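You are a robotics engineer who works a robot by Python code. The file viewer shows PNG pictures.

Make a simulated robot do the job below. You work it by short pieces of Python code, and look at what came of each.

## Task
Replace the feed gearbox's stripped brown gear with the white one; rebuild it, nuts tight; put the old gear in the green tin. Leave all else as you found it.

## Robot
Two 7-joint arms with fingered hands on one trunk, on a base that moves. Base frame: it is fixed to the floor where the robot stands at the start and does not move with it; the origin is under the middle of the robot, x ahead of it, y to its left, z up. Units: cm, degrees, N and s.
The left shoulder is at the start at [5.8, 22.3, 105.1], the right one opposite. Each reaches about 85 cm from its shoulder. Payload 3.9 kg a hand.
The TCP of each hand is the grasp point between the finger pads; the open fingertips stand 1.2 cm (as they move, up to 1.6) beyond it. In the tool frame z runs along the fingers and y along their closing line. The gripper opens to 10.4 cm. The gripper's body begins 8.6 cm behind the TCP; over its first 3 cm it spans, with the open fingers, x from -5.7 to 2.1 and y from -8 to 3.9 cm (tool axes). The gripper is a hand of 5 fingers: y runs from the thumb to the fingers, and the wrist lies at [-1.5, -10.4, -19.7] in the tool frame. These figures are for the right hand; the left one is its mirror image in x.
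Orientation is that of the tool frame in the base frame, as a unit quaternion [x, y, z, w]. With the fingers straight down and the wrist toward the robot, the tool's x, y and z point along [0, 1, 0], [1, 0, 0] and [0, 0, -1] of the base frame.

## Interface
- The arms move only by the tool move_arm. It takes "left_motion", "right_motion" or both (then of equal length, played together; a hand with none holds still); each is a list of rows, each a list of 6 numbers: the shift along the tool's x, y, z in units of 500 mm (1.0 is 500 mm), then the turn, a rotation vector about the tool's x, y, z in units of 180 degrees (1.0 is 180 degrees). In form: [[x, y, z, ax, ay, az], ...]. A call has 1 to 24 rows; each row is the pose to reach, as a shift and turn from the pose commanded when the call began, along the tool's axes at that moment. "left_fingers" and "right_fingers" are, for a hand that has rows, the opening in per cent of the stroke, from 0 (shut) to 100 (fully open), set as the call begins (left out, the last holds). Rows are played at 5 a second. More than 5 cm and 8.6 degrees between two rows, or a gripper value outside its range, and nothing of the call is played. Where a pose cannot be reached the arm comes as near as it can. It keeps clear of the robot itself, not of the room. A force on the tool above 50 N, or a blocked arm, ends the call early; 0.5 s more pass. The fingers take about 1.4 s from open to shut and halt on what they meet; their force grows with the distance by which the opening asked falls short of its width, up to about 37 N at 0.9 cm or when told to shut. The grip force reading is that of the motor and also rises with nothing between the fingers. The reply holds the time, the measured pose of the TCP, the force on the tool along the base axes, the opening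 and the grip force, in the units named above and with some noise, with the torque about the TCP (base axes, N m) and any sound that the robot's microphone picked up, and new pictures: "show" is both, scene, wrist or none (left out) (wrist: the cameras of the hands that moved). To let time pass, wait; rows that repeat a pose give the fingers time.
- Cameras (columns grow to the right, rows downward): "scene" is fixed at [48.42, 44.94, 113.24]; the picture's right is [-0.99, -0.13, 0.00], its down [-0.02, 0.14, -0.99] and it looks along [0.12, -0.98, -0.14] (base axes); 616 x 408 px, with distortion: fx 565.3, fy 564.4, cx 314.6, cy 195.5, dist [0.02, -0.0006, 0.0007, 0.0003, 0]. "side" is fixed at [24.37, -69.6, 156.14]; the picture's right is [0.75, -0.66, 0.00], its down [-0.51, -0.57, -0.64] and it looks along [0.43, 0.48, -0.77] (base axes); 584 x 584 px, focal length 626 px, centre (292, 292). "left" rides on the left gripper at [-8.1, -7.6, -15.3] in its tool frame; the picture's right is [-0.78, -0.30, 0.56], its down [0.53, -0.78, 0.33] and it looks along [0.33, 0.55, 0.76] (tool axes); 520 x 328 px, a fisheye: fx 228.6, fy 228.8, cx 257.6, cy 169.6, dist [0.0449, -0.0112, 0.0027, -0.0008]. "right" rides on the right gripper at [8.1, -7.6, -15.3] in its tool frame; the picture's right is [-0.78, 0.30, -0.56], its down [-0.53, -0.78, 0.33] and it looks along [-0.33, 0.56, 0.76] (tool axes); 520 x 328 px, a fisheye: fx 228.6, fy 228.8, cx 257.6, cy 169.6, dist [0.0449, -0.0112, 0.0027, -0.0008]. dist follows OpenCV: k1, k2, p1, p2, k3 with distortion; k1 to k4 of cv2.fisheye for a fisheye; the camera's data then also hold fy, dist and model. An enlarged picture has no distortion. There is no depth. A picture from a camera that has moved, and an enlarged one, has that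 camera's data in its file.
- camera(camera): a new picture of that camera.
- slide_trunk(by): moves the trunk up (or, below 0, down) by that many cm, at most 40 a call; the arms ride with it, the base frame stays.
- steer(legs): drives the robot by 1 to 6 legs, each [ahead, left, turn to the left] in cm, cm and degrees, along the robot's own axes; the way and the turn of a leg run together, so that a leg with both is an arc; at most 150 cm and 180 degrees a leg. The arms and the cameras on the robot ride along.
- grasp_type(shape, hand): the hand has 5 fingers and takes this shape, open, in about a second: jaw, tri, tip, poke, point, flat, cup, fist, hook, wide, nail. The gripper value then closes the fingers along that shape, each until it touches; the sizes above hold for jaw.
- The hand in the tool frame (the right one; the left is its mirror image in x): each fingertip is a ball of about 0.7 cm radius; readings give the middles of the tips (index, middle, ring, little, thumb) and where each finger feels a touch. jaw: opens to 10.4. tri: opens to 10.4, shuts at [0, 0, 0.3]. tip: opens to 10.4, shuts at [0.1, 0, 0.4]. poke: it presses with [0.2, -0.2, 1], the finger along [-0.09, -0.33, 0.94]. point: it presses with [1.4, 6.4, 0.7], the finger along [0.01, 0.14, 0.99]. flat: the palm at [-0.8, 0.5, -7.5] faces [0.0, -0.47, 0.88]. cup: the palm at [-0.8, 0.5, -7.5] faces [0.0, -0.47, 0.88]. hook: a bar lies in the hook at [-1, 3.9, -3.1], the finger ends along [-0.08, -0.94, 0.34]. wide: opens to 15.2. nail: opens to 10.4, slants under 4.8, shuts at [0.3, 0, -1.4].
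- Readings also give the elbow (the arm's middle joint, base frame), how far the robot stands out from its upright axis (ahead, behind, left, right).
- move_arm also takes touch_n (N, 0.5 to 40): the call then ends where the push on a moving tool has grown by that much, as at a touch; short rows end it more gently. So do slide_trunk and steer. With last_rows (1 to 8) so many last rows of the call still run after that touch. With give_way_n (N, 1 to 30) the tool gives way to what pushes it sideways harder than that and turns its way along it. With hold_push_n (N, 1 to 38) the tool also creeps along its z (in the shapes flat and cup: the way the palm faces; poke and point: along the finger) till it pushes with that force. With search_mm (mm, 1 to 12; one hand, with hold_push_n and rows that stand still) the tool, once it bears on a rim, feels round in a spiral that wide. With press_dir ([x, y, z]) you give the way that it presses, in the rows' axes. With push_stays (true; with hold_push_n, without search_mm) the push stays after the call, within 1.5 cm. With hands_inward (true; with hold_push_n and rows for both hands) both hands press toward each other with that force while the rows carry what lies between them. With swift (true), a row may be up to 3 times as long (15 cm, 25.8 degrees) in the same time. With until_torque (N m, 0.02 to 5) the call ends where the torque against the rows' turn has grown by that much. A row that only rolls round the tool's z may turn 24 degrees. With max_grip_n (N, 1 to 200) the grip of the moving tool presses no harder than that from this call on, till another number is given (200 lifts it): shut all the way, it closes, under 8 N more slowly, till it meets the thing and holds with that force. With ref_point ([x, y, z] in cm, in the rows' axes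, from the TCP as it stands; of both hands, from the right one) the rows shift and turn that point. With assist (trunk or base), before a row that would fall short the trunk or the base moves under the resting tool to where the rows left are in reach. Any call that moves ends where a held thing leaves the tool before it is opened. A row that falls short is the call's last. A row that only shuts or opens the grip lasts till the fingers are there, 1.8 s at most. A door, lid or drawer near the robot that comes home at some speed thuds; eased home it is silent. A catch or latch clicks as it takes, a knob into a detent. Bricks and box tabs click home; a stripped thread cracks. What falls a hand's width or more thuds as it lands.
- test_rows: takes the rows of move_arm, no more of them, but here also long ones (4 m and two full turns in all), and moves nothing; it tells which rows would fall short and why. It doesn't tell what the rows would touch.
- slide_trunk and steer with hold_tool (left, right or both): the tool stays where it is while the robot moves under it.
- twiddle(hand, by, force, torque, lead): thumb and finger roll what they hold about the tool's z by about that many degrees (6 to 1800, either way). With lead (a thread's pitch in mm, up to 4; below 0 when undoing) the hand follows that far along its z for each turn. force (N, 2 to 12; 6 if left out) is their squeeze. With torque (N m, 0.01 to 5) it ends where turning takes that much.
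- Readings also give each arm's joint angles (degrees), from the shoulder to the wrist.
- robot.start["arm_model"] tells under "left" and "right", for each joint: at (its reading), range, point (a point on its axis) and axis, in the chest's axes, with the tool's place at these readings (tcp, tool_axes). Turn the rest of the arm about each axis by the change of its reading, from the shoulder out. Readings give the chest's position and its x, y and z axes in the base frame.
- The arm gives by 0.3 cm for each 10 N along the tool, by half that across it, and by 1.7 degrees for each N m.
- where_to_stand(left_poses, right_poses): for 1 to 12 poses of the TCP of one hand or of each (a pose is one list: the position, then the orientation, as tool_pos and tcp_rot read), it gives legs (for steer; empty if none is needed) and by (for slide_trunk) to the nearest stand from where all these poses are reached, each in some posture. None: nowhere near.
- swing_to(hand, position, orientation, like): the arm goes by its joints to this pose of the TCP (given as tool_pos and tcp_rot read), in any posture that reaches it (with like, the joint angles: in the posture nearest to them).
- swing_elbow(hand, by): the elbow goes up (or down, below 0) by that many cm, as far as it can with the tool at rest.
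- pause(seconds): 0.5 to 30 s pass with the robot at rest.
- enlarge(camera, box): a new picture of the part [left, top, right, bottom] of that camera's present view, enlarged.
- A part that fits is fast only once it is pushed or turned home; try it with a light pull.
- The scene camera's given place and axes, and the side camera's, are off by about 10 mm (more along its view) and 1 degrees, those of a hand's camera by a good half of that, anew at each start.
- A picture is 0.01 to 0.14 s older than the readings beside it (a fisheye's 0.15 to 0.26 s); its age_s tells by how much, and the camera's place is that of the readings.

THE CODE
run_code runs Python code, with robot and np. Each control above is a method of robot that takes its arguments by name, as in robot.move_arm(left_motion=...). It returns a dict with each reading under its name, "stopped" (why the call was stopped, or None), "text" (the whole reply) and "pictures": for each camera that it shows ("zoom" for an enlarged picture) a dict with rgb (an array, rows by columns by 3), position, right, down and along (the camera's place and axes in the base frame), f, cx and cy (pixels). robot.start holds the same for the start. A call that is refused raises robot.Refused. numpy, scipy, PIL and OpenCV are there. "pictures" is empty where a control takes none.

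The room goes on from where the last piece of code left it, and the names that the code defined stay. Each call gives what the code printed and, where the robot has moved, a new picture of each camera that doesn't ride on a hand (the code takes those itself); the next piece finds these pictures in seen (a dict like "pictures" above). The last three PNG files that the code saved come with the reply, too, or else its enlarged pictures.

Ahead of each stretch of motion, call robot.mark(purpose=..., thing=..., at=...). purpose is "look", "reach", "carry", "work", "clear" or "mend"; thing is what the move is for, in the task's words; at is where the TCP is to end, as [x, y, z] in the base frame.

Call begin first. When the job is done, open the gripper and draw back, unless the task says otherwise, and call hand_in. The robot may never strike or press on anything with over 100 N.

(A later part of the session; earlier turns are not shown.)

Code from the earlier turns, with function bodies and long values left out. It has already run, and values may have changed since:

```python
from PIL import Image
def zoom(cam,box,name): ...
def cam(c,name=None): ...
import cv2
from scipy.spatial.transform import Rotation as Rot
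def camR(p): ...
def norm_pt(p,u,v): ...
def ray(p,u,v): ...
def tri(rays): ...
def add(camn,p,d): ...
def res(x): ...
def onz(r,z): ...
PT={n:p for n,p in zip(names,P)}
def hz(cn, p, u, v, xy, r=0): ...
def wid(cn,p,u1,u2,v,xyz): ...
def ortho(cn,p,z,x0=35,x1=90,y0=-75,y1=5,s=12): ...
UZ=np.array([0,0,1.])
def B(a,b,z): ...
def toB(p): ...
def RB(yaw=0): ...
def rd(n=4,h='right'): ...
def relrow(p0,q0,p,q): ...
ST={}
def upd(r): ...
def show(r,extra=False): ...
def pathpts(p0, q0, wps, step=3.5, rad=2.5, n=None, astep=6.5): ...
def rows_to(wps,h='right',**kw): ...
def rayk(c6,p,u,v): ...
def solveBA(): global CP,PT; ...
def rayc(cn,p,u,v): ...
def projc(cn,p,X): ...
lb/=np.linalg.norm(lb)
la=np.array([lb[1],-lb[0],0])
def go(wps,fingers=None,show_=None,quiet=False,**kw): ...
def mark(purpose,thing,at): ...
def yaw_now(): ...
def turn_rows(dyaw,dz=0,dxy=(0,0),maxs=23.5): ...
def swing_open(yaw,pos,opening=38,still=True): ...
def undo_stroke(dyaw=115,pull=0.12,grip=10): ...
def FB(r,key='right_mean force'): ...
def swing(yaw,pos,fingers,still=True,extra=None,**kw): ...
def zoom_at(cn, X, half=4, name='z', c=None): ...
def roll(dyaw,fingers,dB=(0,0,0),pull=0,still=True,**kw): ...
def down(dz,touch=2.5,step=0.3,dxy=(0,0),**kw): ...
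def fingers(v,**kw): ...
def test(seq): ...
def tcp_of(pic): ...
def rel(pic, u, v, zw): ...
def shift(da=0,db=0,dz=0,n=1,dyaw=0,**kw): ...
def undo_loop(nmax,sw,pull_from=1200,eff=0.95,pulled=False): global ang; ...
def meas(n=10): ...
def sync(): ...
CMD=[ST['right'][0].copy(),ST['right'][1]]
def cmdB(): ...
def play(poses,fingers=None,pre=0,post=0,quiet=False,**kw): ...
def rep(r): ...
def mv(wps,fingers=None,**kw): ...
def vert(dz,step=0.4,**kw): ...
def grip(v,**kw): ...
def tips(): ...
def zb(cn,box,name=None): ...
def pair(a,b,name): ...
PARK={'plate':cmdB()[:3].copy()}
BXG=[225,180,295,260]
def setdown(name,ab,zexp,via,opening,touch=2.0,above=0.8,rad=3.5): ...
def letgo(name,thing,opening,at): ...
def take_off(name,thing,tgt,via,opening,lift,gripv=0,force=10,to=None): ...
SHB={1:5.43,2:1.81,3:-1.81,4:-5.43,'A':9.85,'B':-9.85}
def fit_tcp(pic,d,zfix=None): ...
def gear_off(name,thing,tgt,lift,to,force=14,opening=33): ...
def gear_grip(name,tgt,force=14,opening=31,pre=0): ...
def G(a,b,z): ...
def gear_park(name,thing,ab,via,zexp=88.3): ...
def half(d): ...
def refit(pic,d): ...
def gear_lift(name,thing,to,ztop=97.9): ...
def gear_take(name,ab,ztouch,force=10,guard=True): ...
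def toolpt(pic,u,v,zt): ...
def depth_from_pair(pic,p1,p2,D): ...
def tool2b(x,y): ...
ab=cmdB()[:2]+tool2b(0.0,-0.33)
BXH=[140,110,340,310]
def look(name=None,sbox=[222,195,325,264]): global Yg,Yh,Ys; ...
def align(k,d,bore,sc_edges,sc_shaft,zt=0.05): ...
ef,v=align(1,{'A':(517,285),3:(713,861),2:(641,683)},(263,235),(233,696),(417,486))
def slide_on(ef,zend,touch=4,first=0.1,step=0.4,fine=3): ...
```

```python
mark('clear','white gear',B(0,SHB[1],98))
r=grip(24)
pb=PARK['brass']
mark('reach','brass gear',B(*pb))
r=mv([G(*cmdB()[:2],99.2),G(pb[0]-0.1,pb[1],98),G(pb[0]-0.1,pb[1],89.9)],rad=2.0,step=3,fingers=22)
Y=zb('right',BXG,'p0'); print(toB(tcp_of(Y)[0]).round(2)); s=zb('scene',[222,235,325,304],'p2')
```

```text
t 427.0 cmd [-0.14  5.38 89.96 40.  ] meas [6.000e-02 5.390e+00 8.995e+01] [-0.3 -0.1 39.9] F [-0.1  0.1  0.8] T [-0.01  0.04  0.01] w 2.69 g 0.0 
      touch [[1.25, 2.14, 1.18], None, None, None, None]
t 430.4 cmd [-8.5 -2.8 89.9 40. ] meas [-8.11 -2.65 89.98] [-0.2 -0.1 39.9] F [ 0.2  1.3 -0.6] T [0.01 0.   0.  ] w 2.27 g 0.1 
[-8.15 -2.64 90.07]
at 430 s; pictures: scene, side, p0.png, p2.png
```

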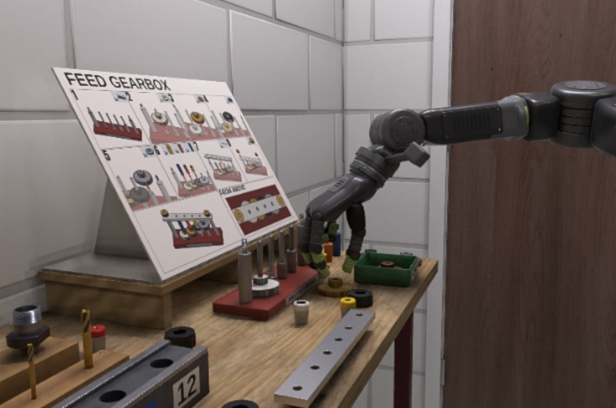

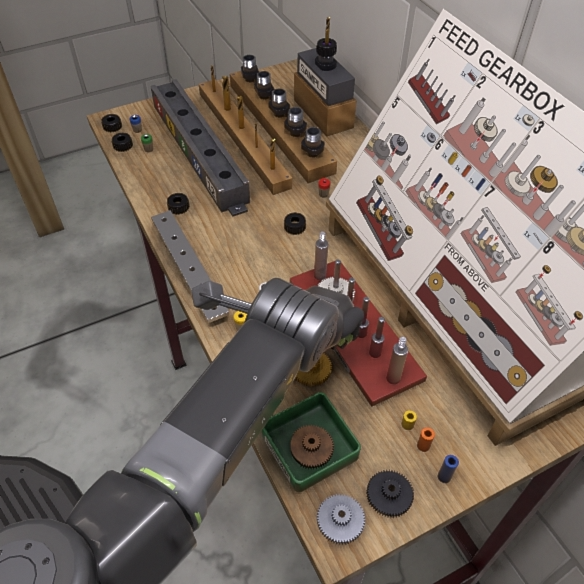

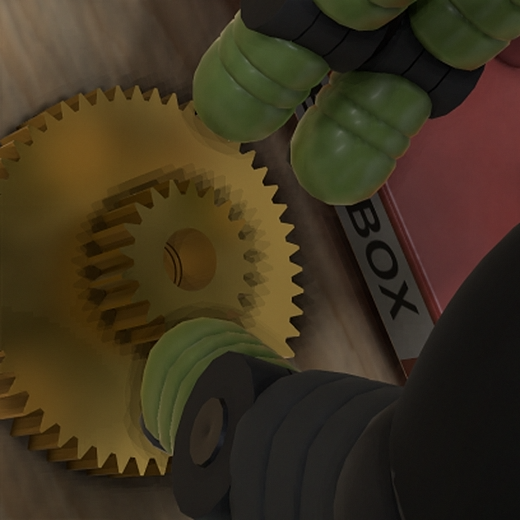

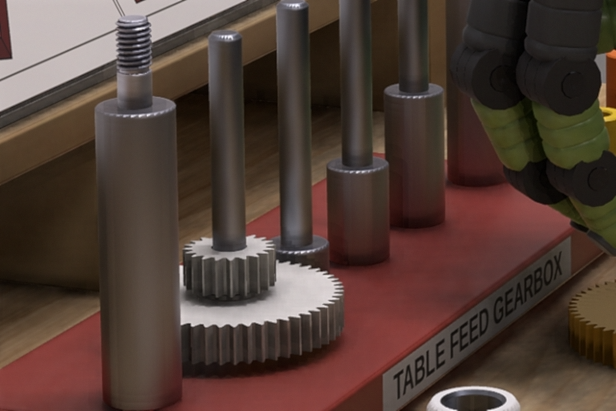

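```python
print('white pinion top',hz('scene',s,229,246,PT['h1']),'wheel bottom',hz('scene',s,230,368,PT['h1'],2.65))
def pick_gear(name,thing,uv,zt,k,via):
    tp=toolpt(Y,*uv,zt); print('tool pt',tp.round(2))
    ab=cmdB()[:2]+tool2b(tp[0]-0.02,tp[1]-0.04)
    ok=gear_take(name+'2',tuple(ab),88.15); print(ok)
    if not ok: return False
    mark('carry',thing,B(0,SHB[k],90+1.1*(k-1)))
    r=mv([G(*ab,via[0])]+via[1:]+[G(-0.15,SHB[k]-0.05,100),G(-0.15,SHB[k]-0.05,97.75)],rad=3,step=2.8,post=1)
    look(); return True
ok=pick_gear('brass','brass gear',(190,259),1.85,2,[99.5])
```

```text
white pinion top 90.02552438110617 wheel bottom 87.91104854382507
tool pt [-0.05  0.05  1.85]
t 432.7 cmd [-8.27 -2.75 88.09 39.95] meas [-8.27 -2.75 88.09] [-0.2 -0.1 39.9] F [ 0.1 -0.1  1.5] T [0.02 0.03 0.03] w 2.26 g 0.0 STOP stopped in row 8 (right hand): the force on the tool changed by as much as was asked; the commanded pose now lies on the row's line, as far along as t
      touch [[1.09, 1.89, 1.16], None, None, None, None]
t 434.4 cmd [-8.45 -2.84 88.1  40.  ] meas [-8.29 -2.76 88.1 ] [-0.2 -0.1 39.8] F [0.4 0.3 3.1] T [ 0.03 -0.04 -0.02] w 1.01 g 10.0 
      touch [[0.57, 0.69, 0.65], [-0.62, 0.67, 0.44], None, None, [0.02, -1.14, 0.27]]
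[[0.93, 0.91, 0.42], [-0.96, 0.97, 0.37], [-2.44, -0.86, -6.24], [-3.62, -0.83, -6.81], [0.06, -1.53, 0.36]]
True
t 437.0 cmd [-0.15  1.76 97.75 40.  ] meas [ 0.28  1.92 97.72] [-0.3 -0.1 39.8] F [ 0.3  0.2 -1.5] T [ 0.01 -0.02  0.  ] w 1.01 g 10.6 
      touch [[0.52, 0.54, 0.41], [-0.43, 0.73, 0.37], None, None, [0.02, -1.01, 0.26]]
at 437 s; pictures: scene, side, p0.png, p1.png, p2.png
```

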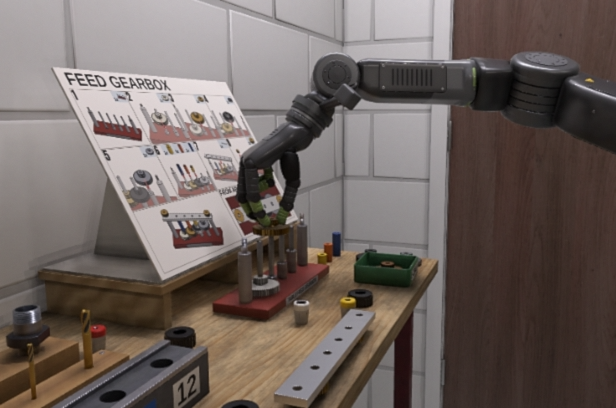

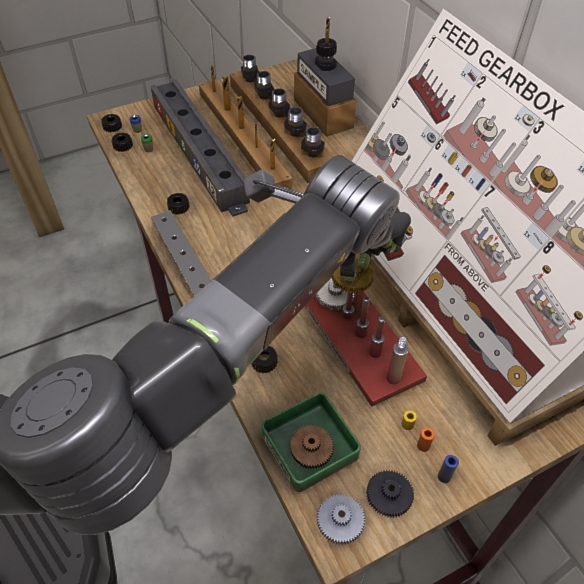

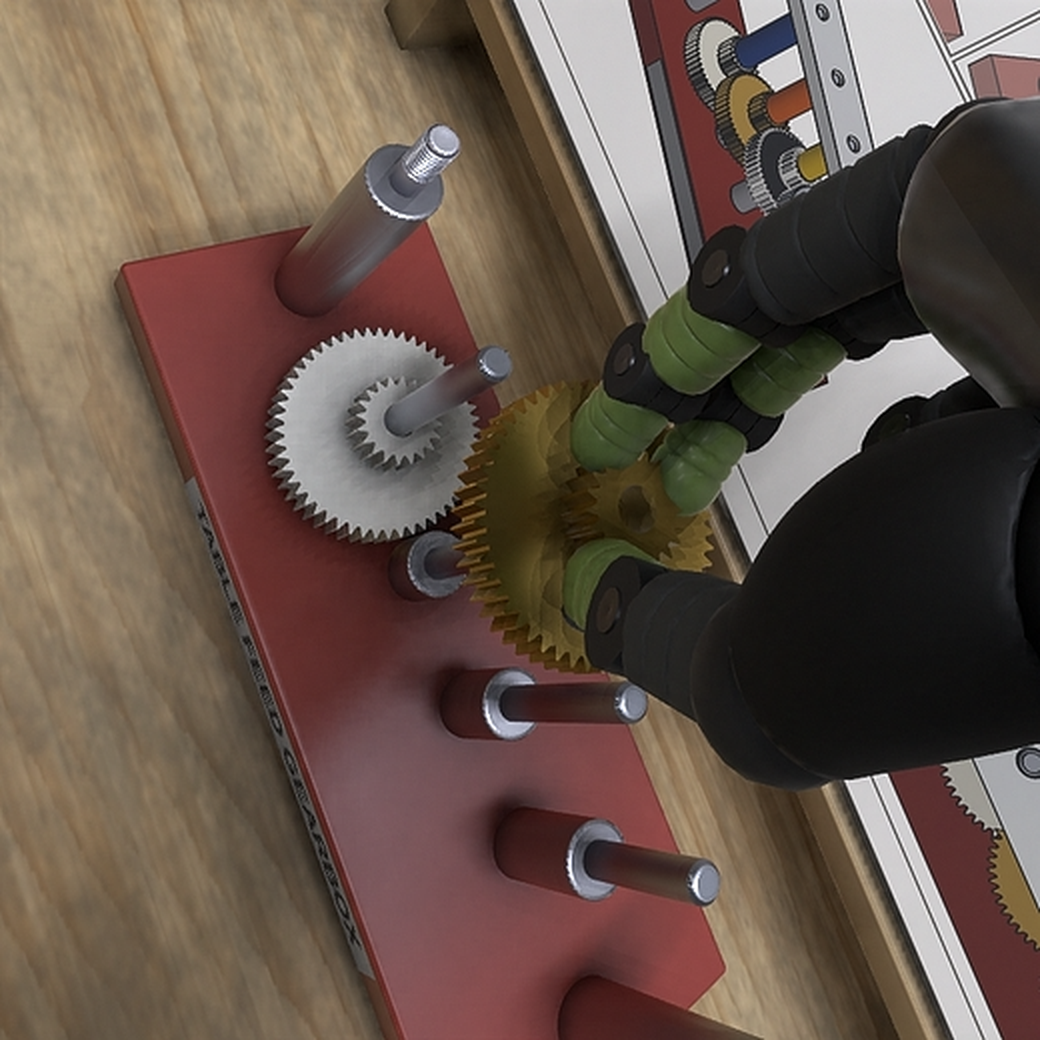

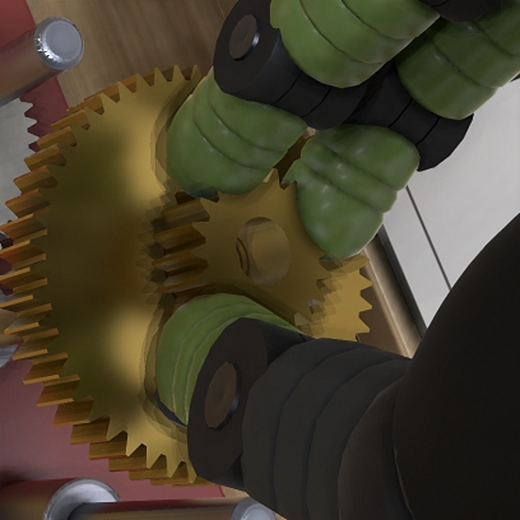

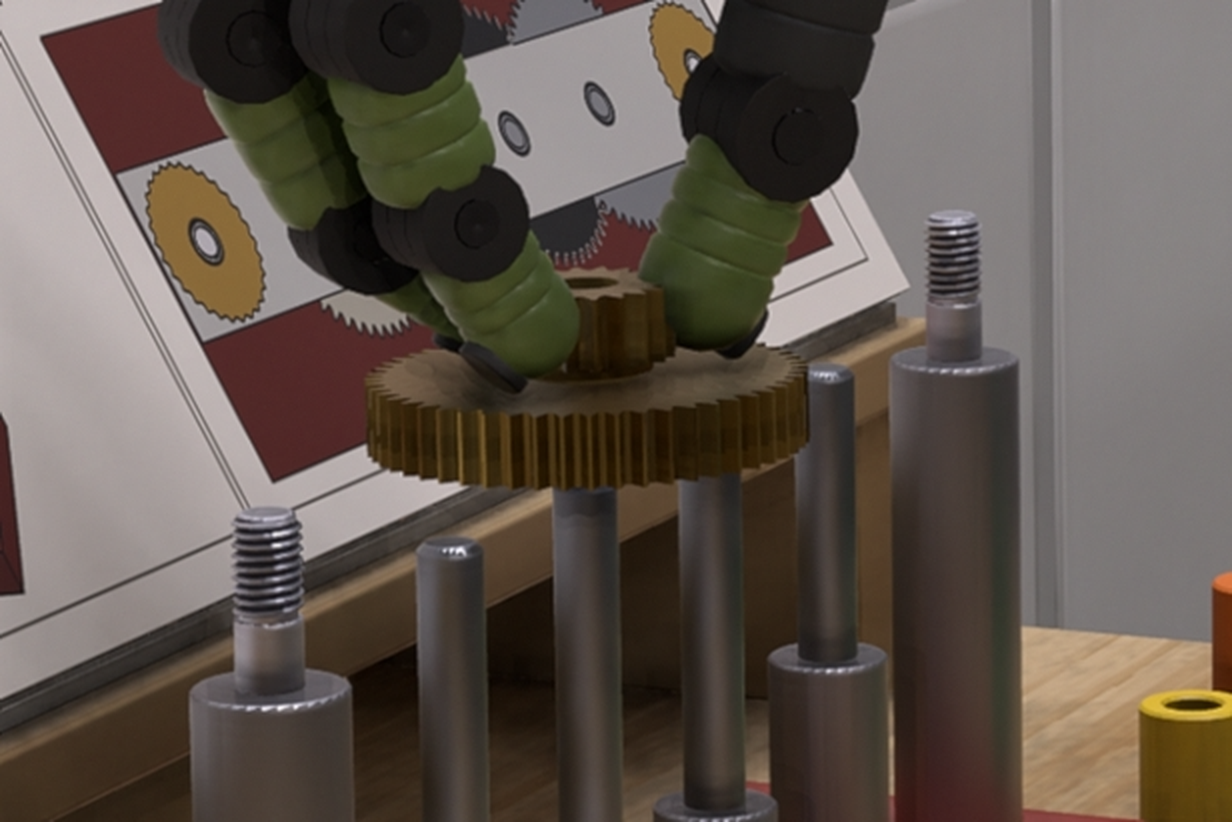

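```python
ef,v=align(2,{'A':(442,141),1:(495,363),3:(631,703),4:(705,882)},(263,250),(366,812),(553,620))
from scipy.ndimage import map_coordinates
def vproj(pic,v,Xb):
    # project bench points with the camera placed by the vision fit v
    p,q=tcp_of(pic); X=np.array([B(*x) for x in Xb])-B(*v)+p
    return projc('right',pic,X)
def polar(pic,v,c,rs,th):
    g=pic['rgb'].astype(float); out=[]
    for r_ in rs:
        uv=vproj(pic,v,[(c[0]+r_*np.cos(t),c[1]+r_*np.sin(t),c[2]) for t in th])
        out.append(np.stack([map_coordinates(g[...,i],[uv[:,1],uv[:,0]],order=1) for i in range(3)],-1))
    return np.array(out)
def polar_img(pic,v,c,r0,r1,t0,t1,W=1100):
    th=np.radians(np.linspace(t0,t1,W)); P_=polar(pic,v,c,np.linspace(r1,r0,110),th)
    P_=np.clip(P_*(200/np.percentile(P_,98)),0,255).astype(np.uint8).copy()
    for t in range(int(np.ceil(t0/10)*10),int(t1)+1,10):
        x=int((t-t0)/(t1-t0)*(W-1)); cv2.line(P_,(x,0),(x,8),(0,255,255),1); cv2.putText(P_,str(t),(x-10,20),0,.35,(0,255,255),1)
    return P_
def phase(pic,v,c,r_,t0,t1,N,ch=None):
    th=np.radians(np.arange(t0,t1,0.25)); s_=polar(pic,v,c,[r_-.02,r_,r_+.02],th).mean(0)
    s_=s_.mean(1) if ch is None else s_@np.array(ch)
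    from scipy.ndimage import uniform_filter1d
    s_=s_-uniform_filter1d(s_,int(360/N/0.25)); w=np.hanning(len(th))
    amp={n:abs((s_*w*np.exp(-1j*n*th)).sum()) for n in range(N-4,N+5)}
    zc=(s_*w*np.exp(1j*N*th)).sum()
    return np.degrees(np.angle(zc))/N, max(amp,key=amp.get), round(abs(zc)/w.sum(),1)
Yp=zb('right',[175,160,265,250])
tp=toolpt(Yg,263,250,0.05); w=tcp_of(Yg)[1].apply(tp); gc=v+np.array([w@la,w@lb,w[2]-1.12])
A_=polar_img(Yp,v,(0,SHB[1],90.0),0.6,1.4,90,330); B_=polar_img(Yg,v,gc,2.2,3.0,70,250)
Image.fromarray(np.vstack([A_,B_])).save('p0.png')
print(phase(Yp,v,(0,SHB[1],90.0),0.98,120,300,20),phase(Yg,v,gc,2.58,80,125,52))
```

```text
tcp [-1.000e-02  1.940e+00  9.795e+01] [0.008 0.011 0.015 0.026] tool pt [-0.06 -0.11  0.05] hand err [-0.05  0.01] along scene right 0.04 scene err 0.03 rb [-0.9  -0.44]
err [-0.04  0.01]
(np.float64(-3.755883412273601), 19, np.float64(24.5)) (np.float64(0.06893518091039971), 53, np.float64(8.1))
at 437 s; pictures: p0.png
```

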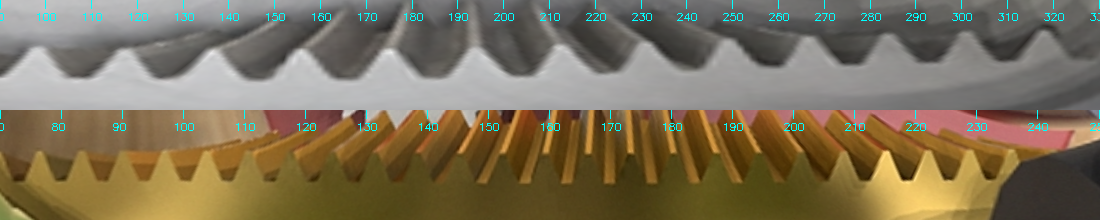

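```python
def slide_on(ef,zend,touch=4,first=0.1,step=0.4,fine=3,dyaw=0):
    ab=cmdB()[:2]-ef; q=Rot.from_rotvec([0,0,np.radians(dyaw)])*CMD[1]; z0=CMD[0][2]
    zs=[z0-first]+[z0-first-0.25*(i+1) for i in range(fine)]
    n=int(min(24-len(zs),np.ceil((zs[-1]-zend)/step))); zs+=list(np.linspace(zs[-1],zend,n+1)[1:])
    r=play([(B(*ab,zz),q) for zz in zs],touch_n=touch)
    if r['stopped']: CMD[:]=[B(*ab,ST['right'][0][2]),q]
    return r
r=slide_on(ef,90.6,touch=4.5,dyaw=-1.15,step=0.35); tips()
look(sbox=[222,235,325,304])
```

```text
t 442.2 cmd [ 0.19  1.88 91.23 38.87] meas [ 0.19  1.88 91.23] [-0.2  0.  38.9] F [ 0.5  1.  -1.4] T [ 0.   -0.01 -0.02] w 1.02 g 10.1 STOP stopped in row 23 (right hand): the force on the tool changed by as much as was asked; the commanded pose now lies on the row's line, as far along as 
      touch [[0.55, 0.64, 0.41], [-0.56, 0.81, 0.35], None, None, [0.02, -1.03, 0.34]]
[[0.93, 0.91, 0.42], [-0.96, 0.97, 0.37], [-2.5, -0.47, -6.59], [-3.74, -0.52, -7.16], [-0.07, -1.47, 0.3]]
at 442 s; pictures: scene, side, p0.png, p1.png, p2.png
```

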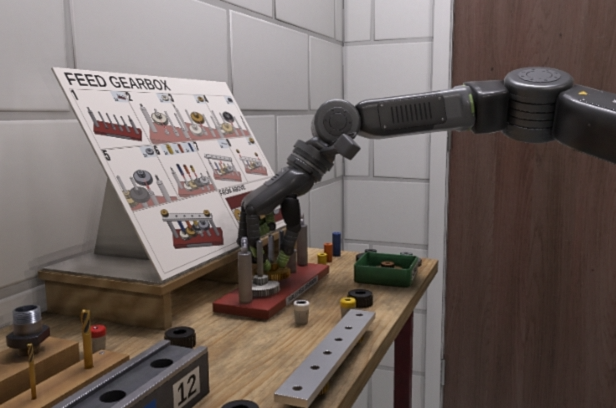

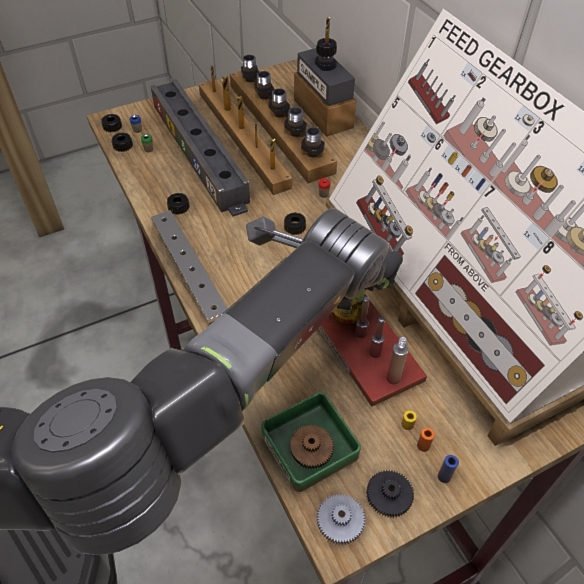

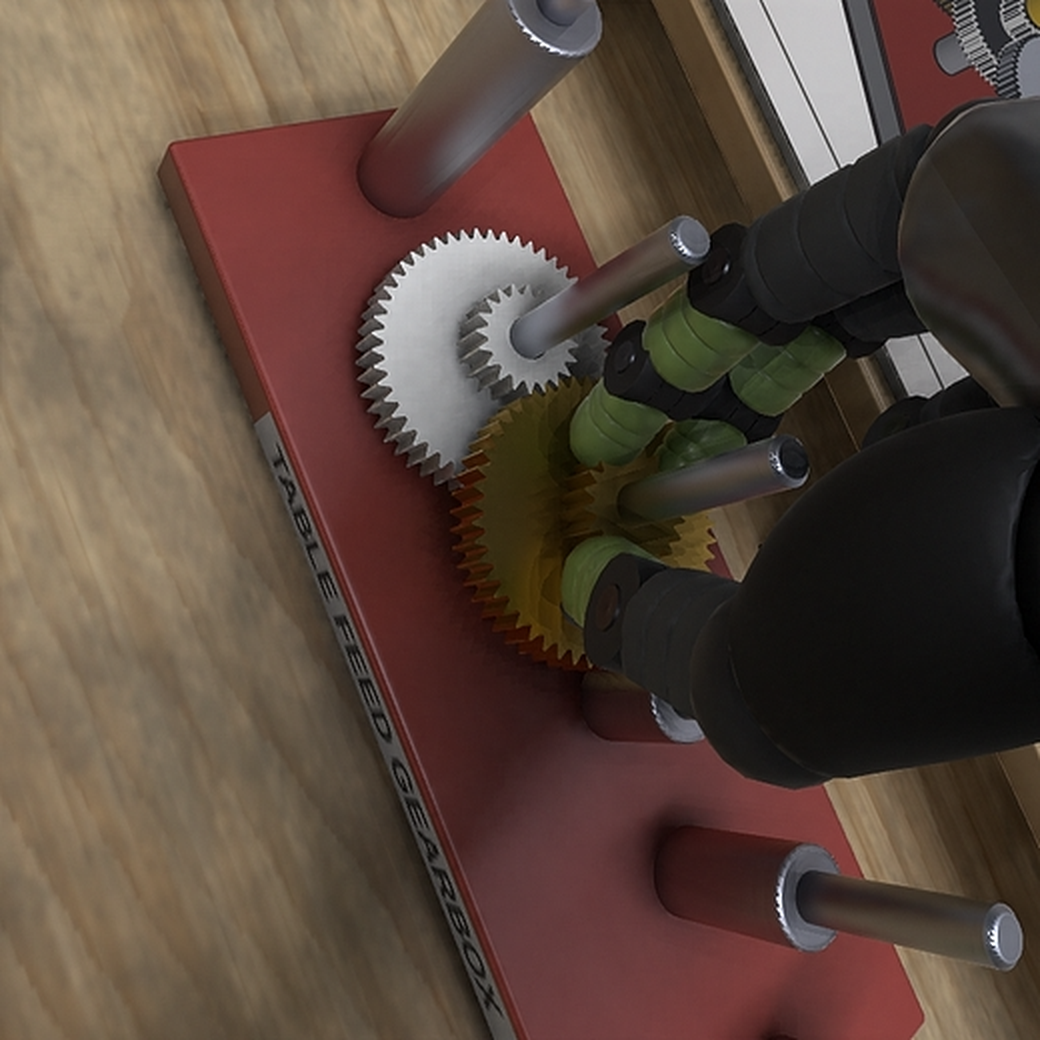

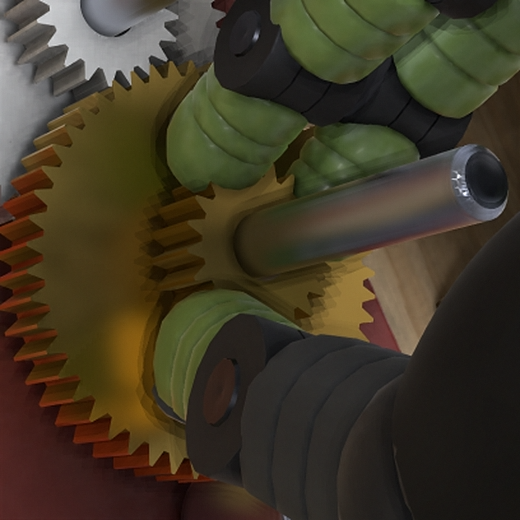

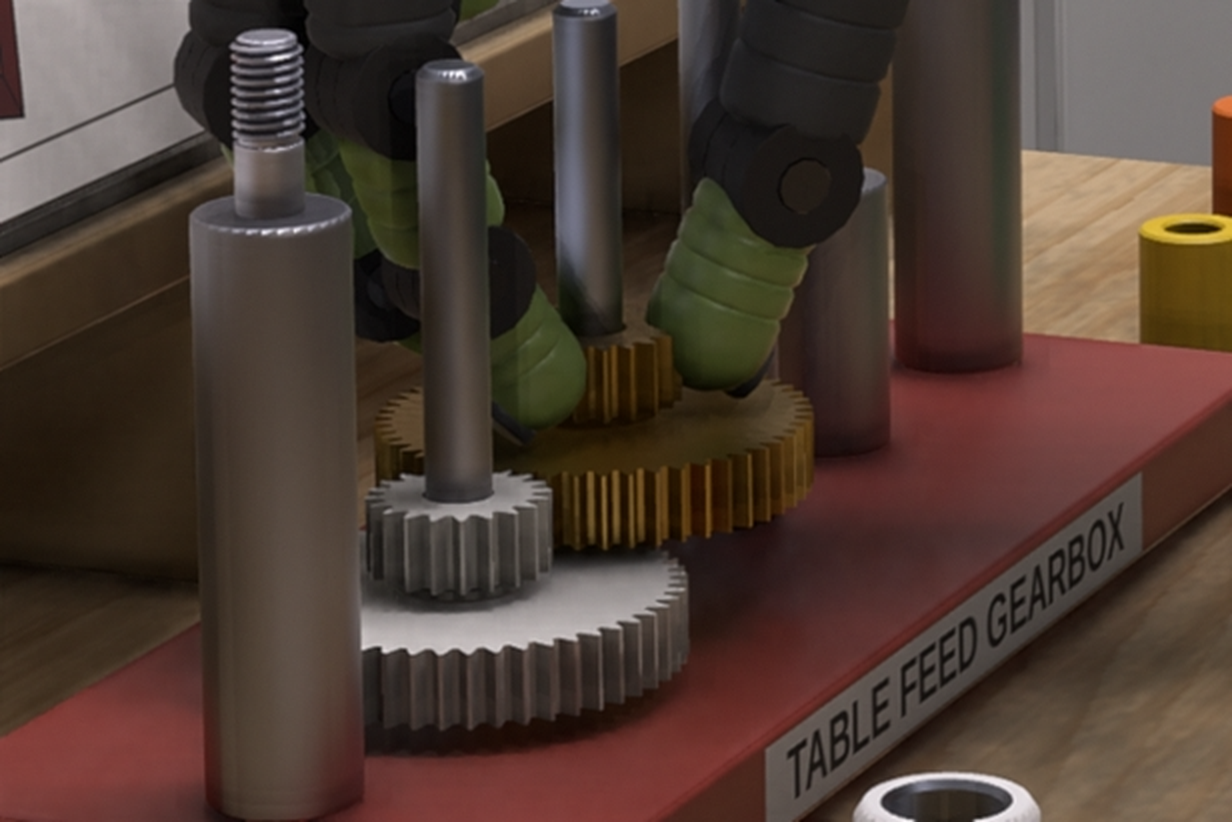

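```python
def next_gear(prev,name,thing):
    mark('clear',prev,B(*cmdB()[:2],99))
    r=grip(24)
    pb=PARK[name]
    mark('reach',thing,B(*pb))
    r=mv([G(*cmdB()[:2],100),G(pb[0]-0.05,pb[1],99),G(pb[0]-0.05,pb[1],89.9)],rad=2.5,step=3.2,fingers=22)
    Y=zb('right',BXG,'p0'); print(toB(tcp_of(Y)[0]).round(2)); s=zb('scene',[222,235,325,304],'p2')
    return Y,s
Y,s=next_gear('brass gear','black','black gear')
Image.fromarray(np.clip(Y['rgb']*2.5,0,255).astype(np.uint8)).save('p0.png')
```

```text
t 443.7 cmd [-0.11  1.75 91.23 38.85] meas [ 0.13  1.68 91.11] [-0.2  0.  38.9] F [0.6 0.6 0.6] T [ 0.02 -0.01 -0.02] w 2.73 g 0.0 
      touch [None, None, None, None, [0.21, -2.46, 1.14]]
t 447.6 cmd [ -8.55 -22.    89.9   40.  ] meas [ -8.53 -22.07  89.61] [-0.1 -0.4 39.8] F [ 0.6 -0.6 -0.2] T [ 0.02 -0.03 -0.03] w 2.31 g 0.1 
[ -8.44 -21.89  89.74]
at 448 s; pictures: scene, side, p2.png, p0.png
```

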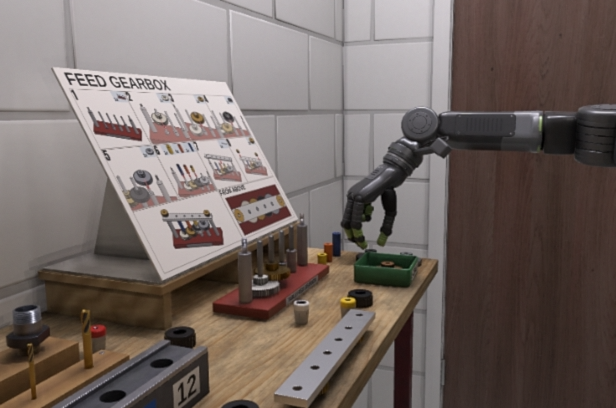

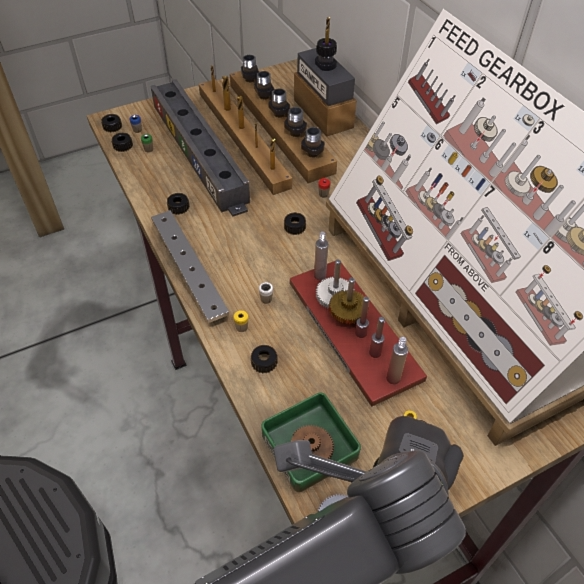

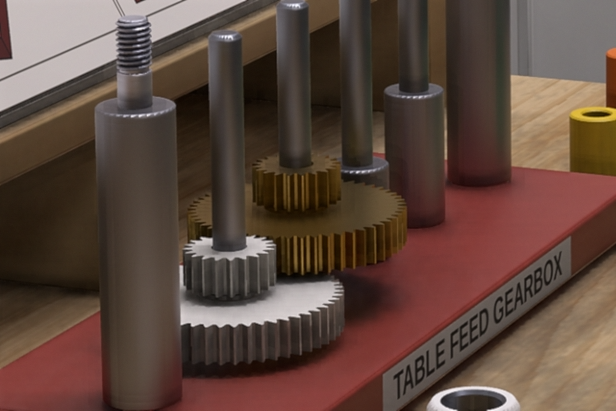

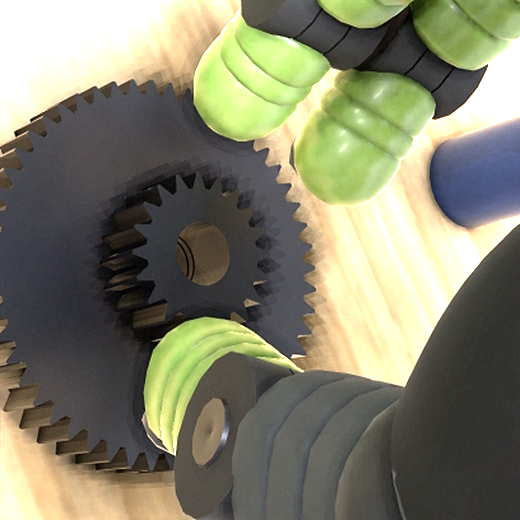

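```python
print('brass pinion top',hz('scene',s,296,164,PT['h2']))
ok=pick_gear('black','black gear',(203,254),1.55,3,[100.3])
Image.fromarray(np.clip(Yg['rgb']*2.2,0,255).astype(np.uint8)).save('p1.png')
```

```text
brass pinion top 91.10145936376125
tool pt [-0.05  0.08  1.55]
t 449.7 cmd [ -8.25 -22.07  88.18  39.79] meas [ -8.25 -22.07  88.18] [-0.1 -0.4 39.8] F [-0.3  0.   0.1] T [-0.03 -0.01 -0.01] w 2.35 g 0.1 STOP stopped in row 8 (right hand): the force on the tool changed by as much as was asked; the commanded pose now lies on the row's line, as far along as t
t 451.7 cmd [ -8.47 -22.03  88.14  40.  ] meas [ -8.27 -22.04  88.14] [-0.1 -0.5 39.7] F [0.9 0.2 3. ] T [-0.03  0.03 -0.03] w 1.11 g 10.0 
      touch [[0.57, 0.64, 0.34], [-0.49, 0.63, 0.3], None, None, [-0.05, -1.18, 0.39]]
[[0.95, 0.98, 0.36], [-0.8, 0.91, 0.25], [-2.45, -0.63, -6.31], [-3.58, -0.64, -6.8], [0.04, -1.6, 0.28]]
True
t 455.7 cmd [-0.15 -1.86 97.75 40.  ] meas [ 0.1  -1.79 97.54] [-0.  -0.3 39.9] F [-0.2  0.5 -1.4] T [0.01 0.02 0.04] w 1.01 g 10.2 
      touch [[0.66, 0.51, 0.4], [-0.53, 0.61, 0.43], None, None, [-0.17, -0.97, 0.36]]
at 456 s; pictures: scene, side, p0.png, p2.png, p1.png
```

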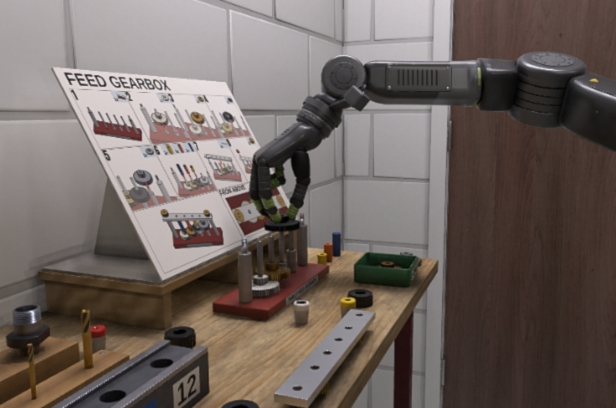

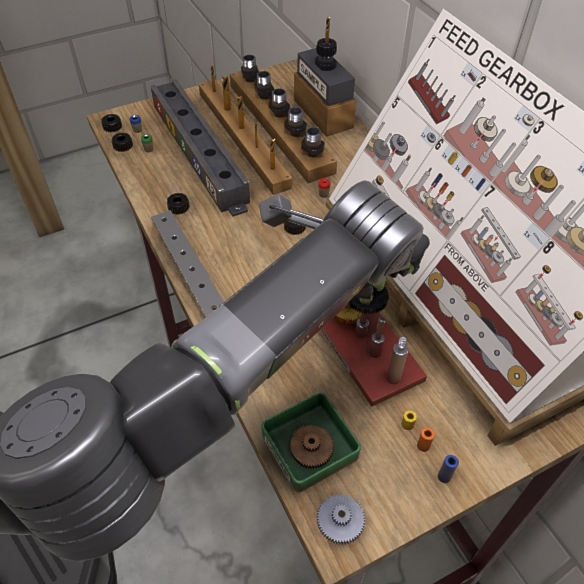

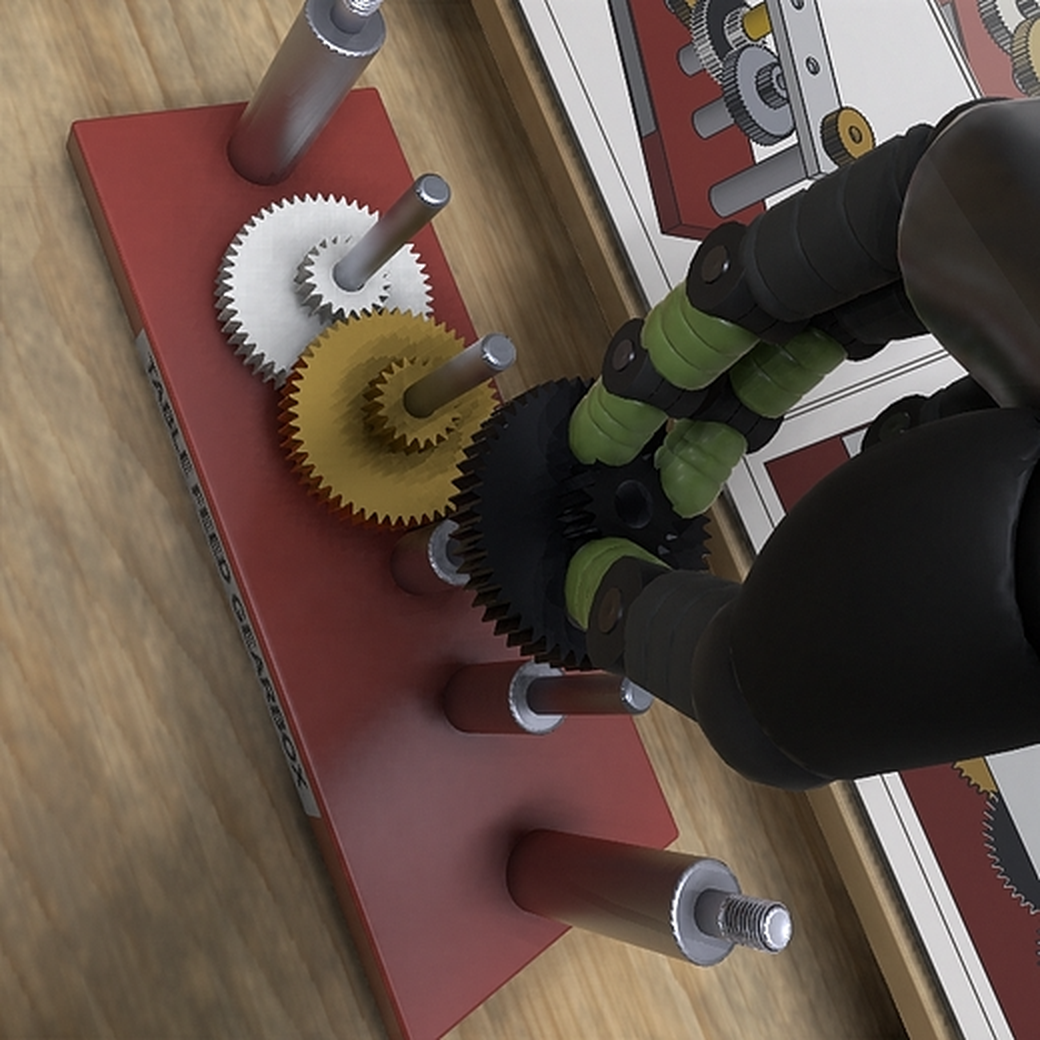

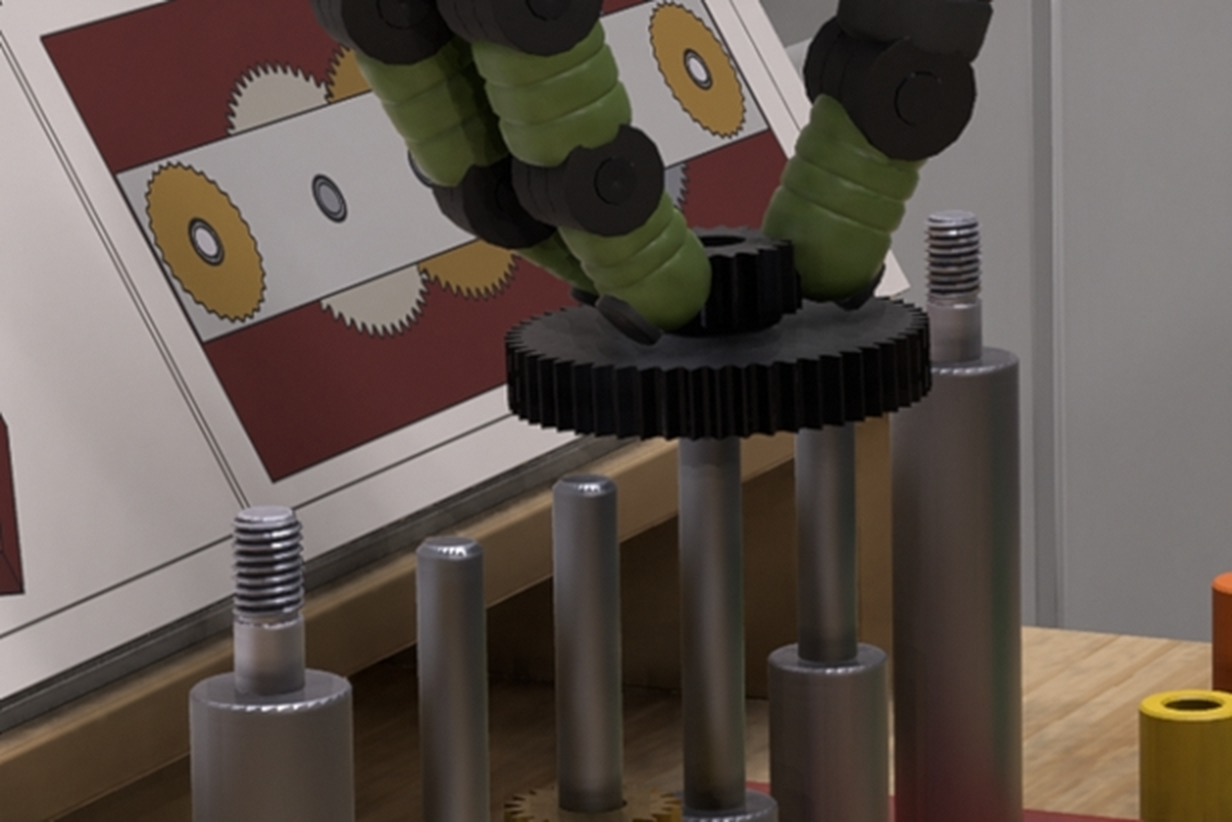

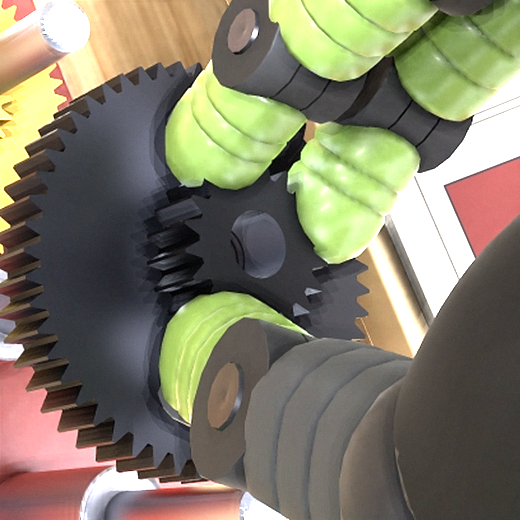

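```python
ef,v=align(3,{1:(433,189),2:(498,351),'B':(779,927),4:(638,693)},(258,244),(506,931),(679,741))
def teeth(k,bore,zp,gam=1.0):
    Yp=zb('right',[175,160,265,250])
    tp=toolpt(Yg,*bore,0.05); w=tcp_of(Yg)[1].apply(tp); gc=v+np.array([w@la,w@lb,w[2]-1.12])
    A_=polar_img(Yp,v,(0,SHB[k-1],zp),0.6,1.4,90,330); B_=polar_img(Yg,v,gc,2.2,3.0,70,250)
    B_=(255*(B_/255.)**gam).astype(np.uint8)
    Image.fromarray(np.vstack([A_,B_])).resize((1375,275),Image.LANCZOS).save('p0.png')
teeth(3,(258,244),91.1,0.5)
```

```text
tcp [-2.000e-02 -1.860e+00  9.759e+01] [0.031 0.041 0.082 0.019] tool pt [ 0.03 -0.08  0.05] hand err [-0.1  -0.08] along scene right 0.12 scene err 0.11 rb [-0.91 -0.42]
err [-0.09 -0.07]
at 456 s; pictures: p0.png
```

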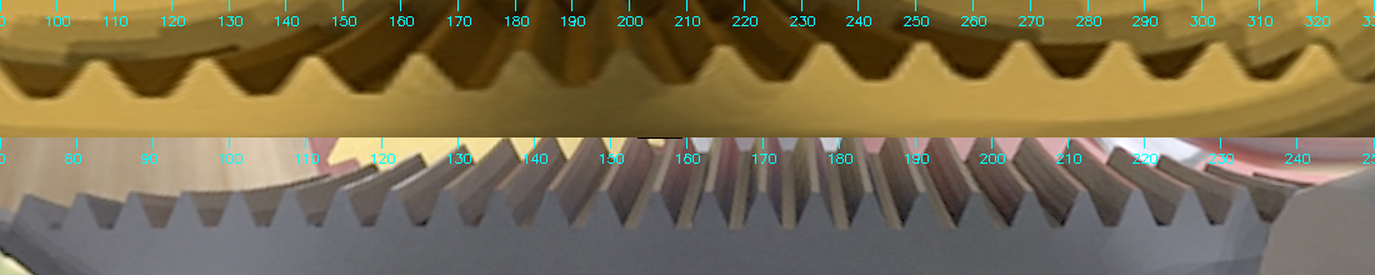

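```python
r=slide_on(ef,91.8,touch=4.5,dyaw=-0.2,step=0.3); tips()
look(sbox=[222,225,325,294])
```

```text
t 460.7 cmd [ 0.11 -1.73 92.38 39.85] meas [ 0.11 -1.73 92.38] [-0.  -0.3 39.9] F [0.3 0.8 0.4] T [ 0.01 -0.02  0.01] w 1.09 g 10.1 STOP stopped in row 22 (right hand): the force on the tool changed by as much as was asked; the commanded pose now lies on the row's line, as far along as 
      touch [[0.54, 0.61, 0.27], [-0.54, 0.57, 0.37], None, None, [-0.12, -1.0, 0.26]]
[[0.9, 0.92, 0.29], [-0.9, 1.02, 0.44], [-2.53, -0.37, -6.47], [-3.66, -0.59, -7.06], [0.01, -1.46, 0.31]]
at 461 s; pictures: scene, side, p0.png, p1.png, p2.png
```

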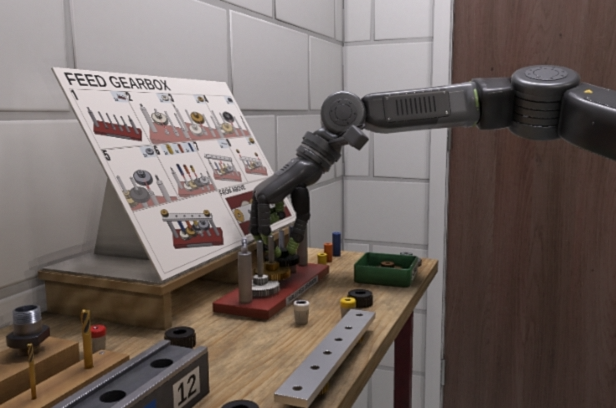

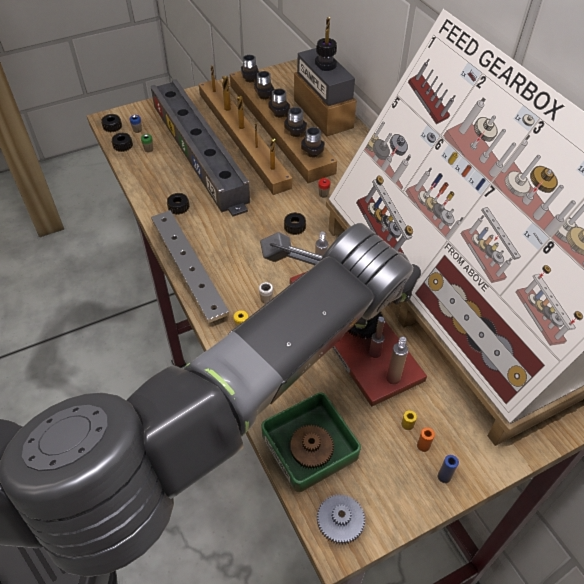

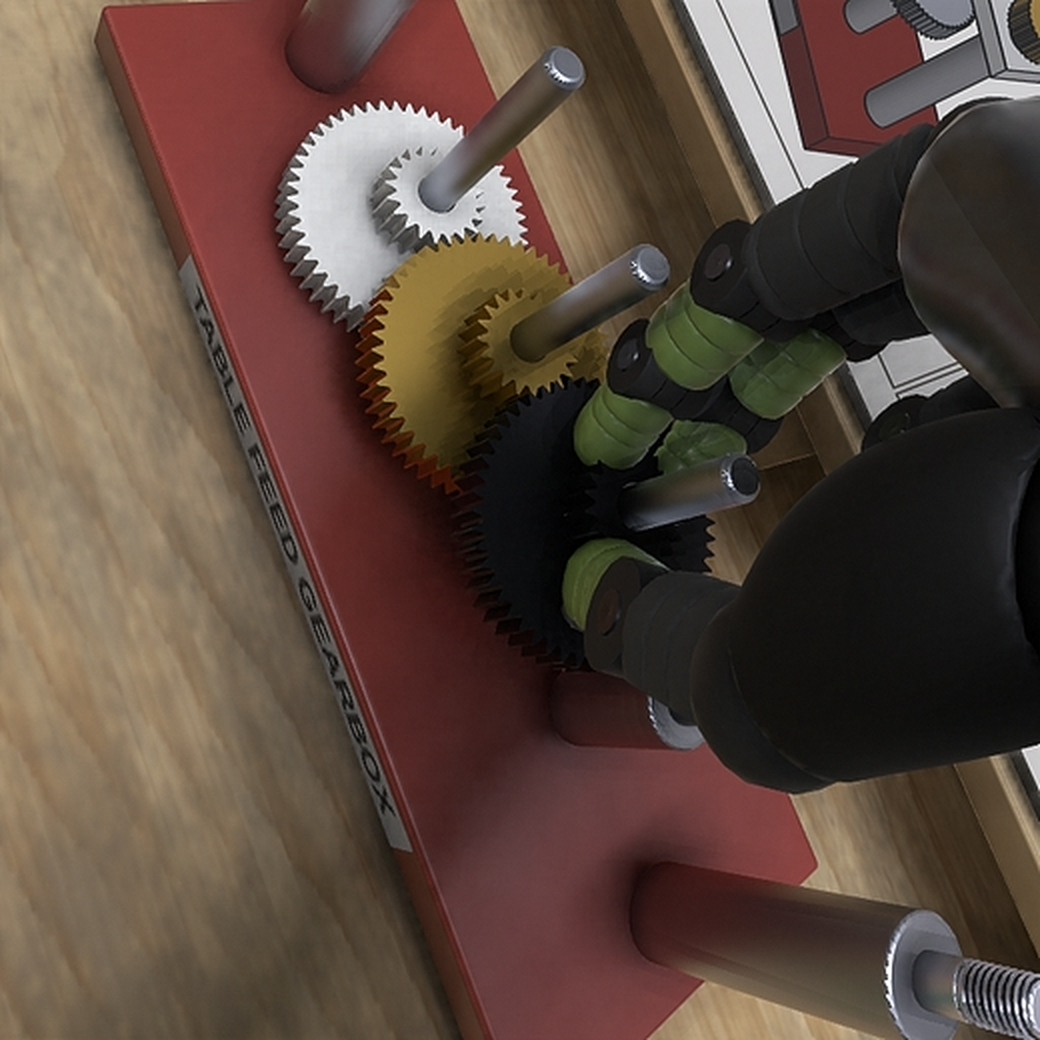

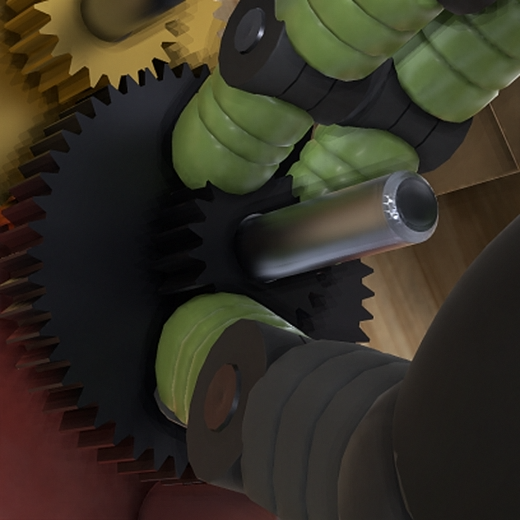

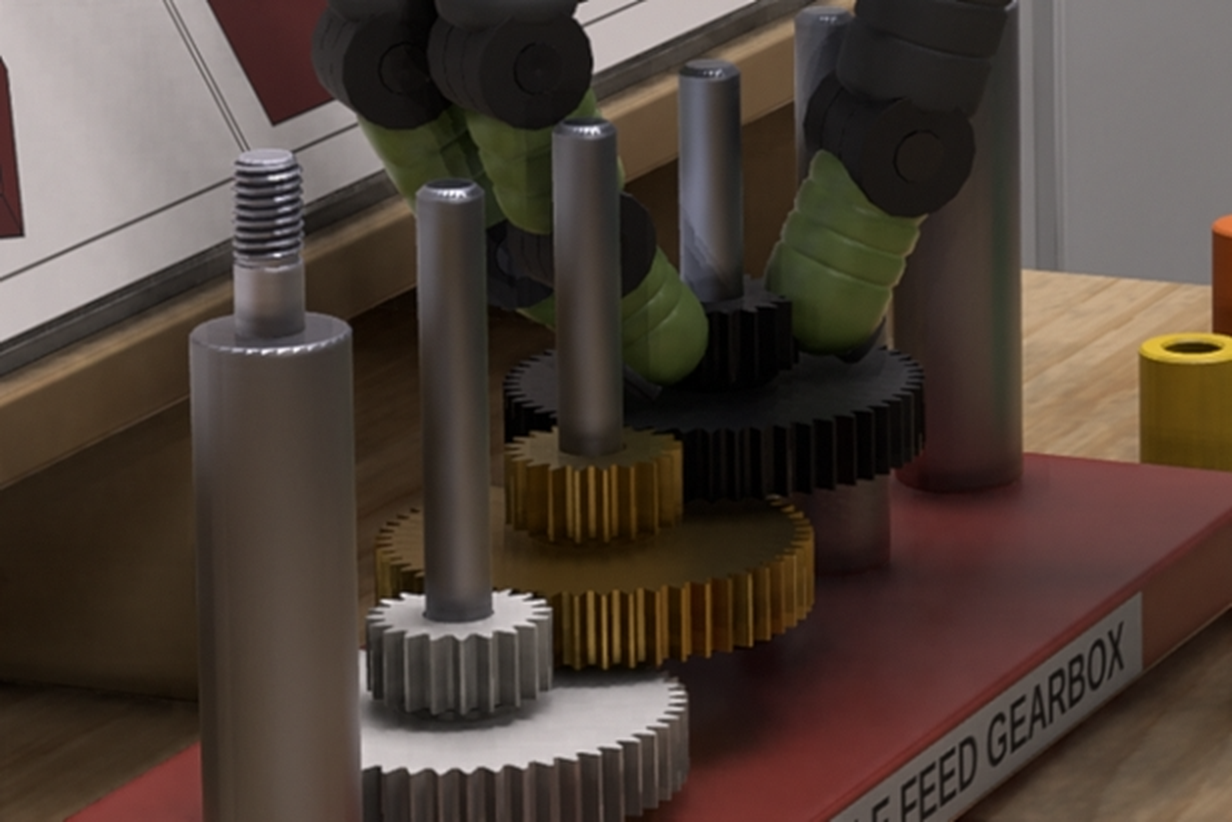

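```python
Y,s=next_gear('black gear','grey','grey gear')
Image.fromarray(np.clip(Y['rgb']*1.6,0,255).astype(np.uint8)).save('p0.png')
```

```text
t 462.2 cmd [-6.000e-02 -1.790e+00  9.238e+01  3.980e+01] meas [ 0.11 -1.62 92.24] [-0.  -0.3 39.9] F [ 0.1 -0.3  0.9] T [ 0.03 -0.01 -0.03] w 2.71 g 1.4 
      touch [None, [-1.02, 1.8, 1.17], None, None, None]
t 463.1 cmd [ 0.24 -1.77 93.07 39.85] meas [ 0.24 -1.77 93.07] [-0.  -0.3 39.9] F [ 0.1 -0.9 -0.6] T [-0.03  0.   -0.02] w 2.03 g 0.1 STOP stopped in row 3 (right hand): the held thing left the tool; the commanded pose is now the measured one
[ 0.21 -1.71 93.23]
at 463 s; pictures: scene, side, p2.png, p0.png
```

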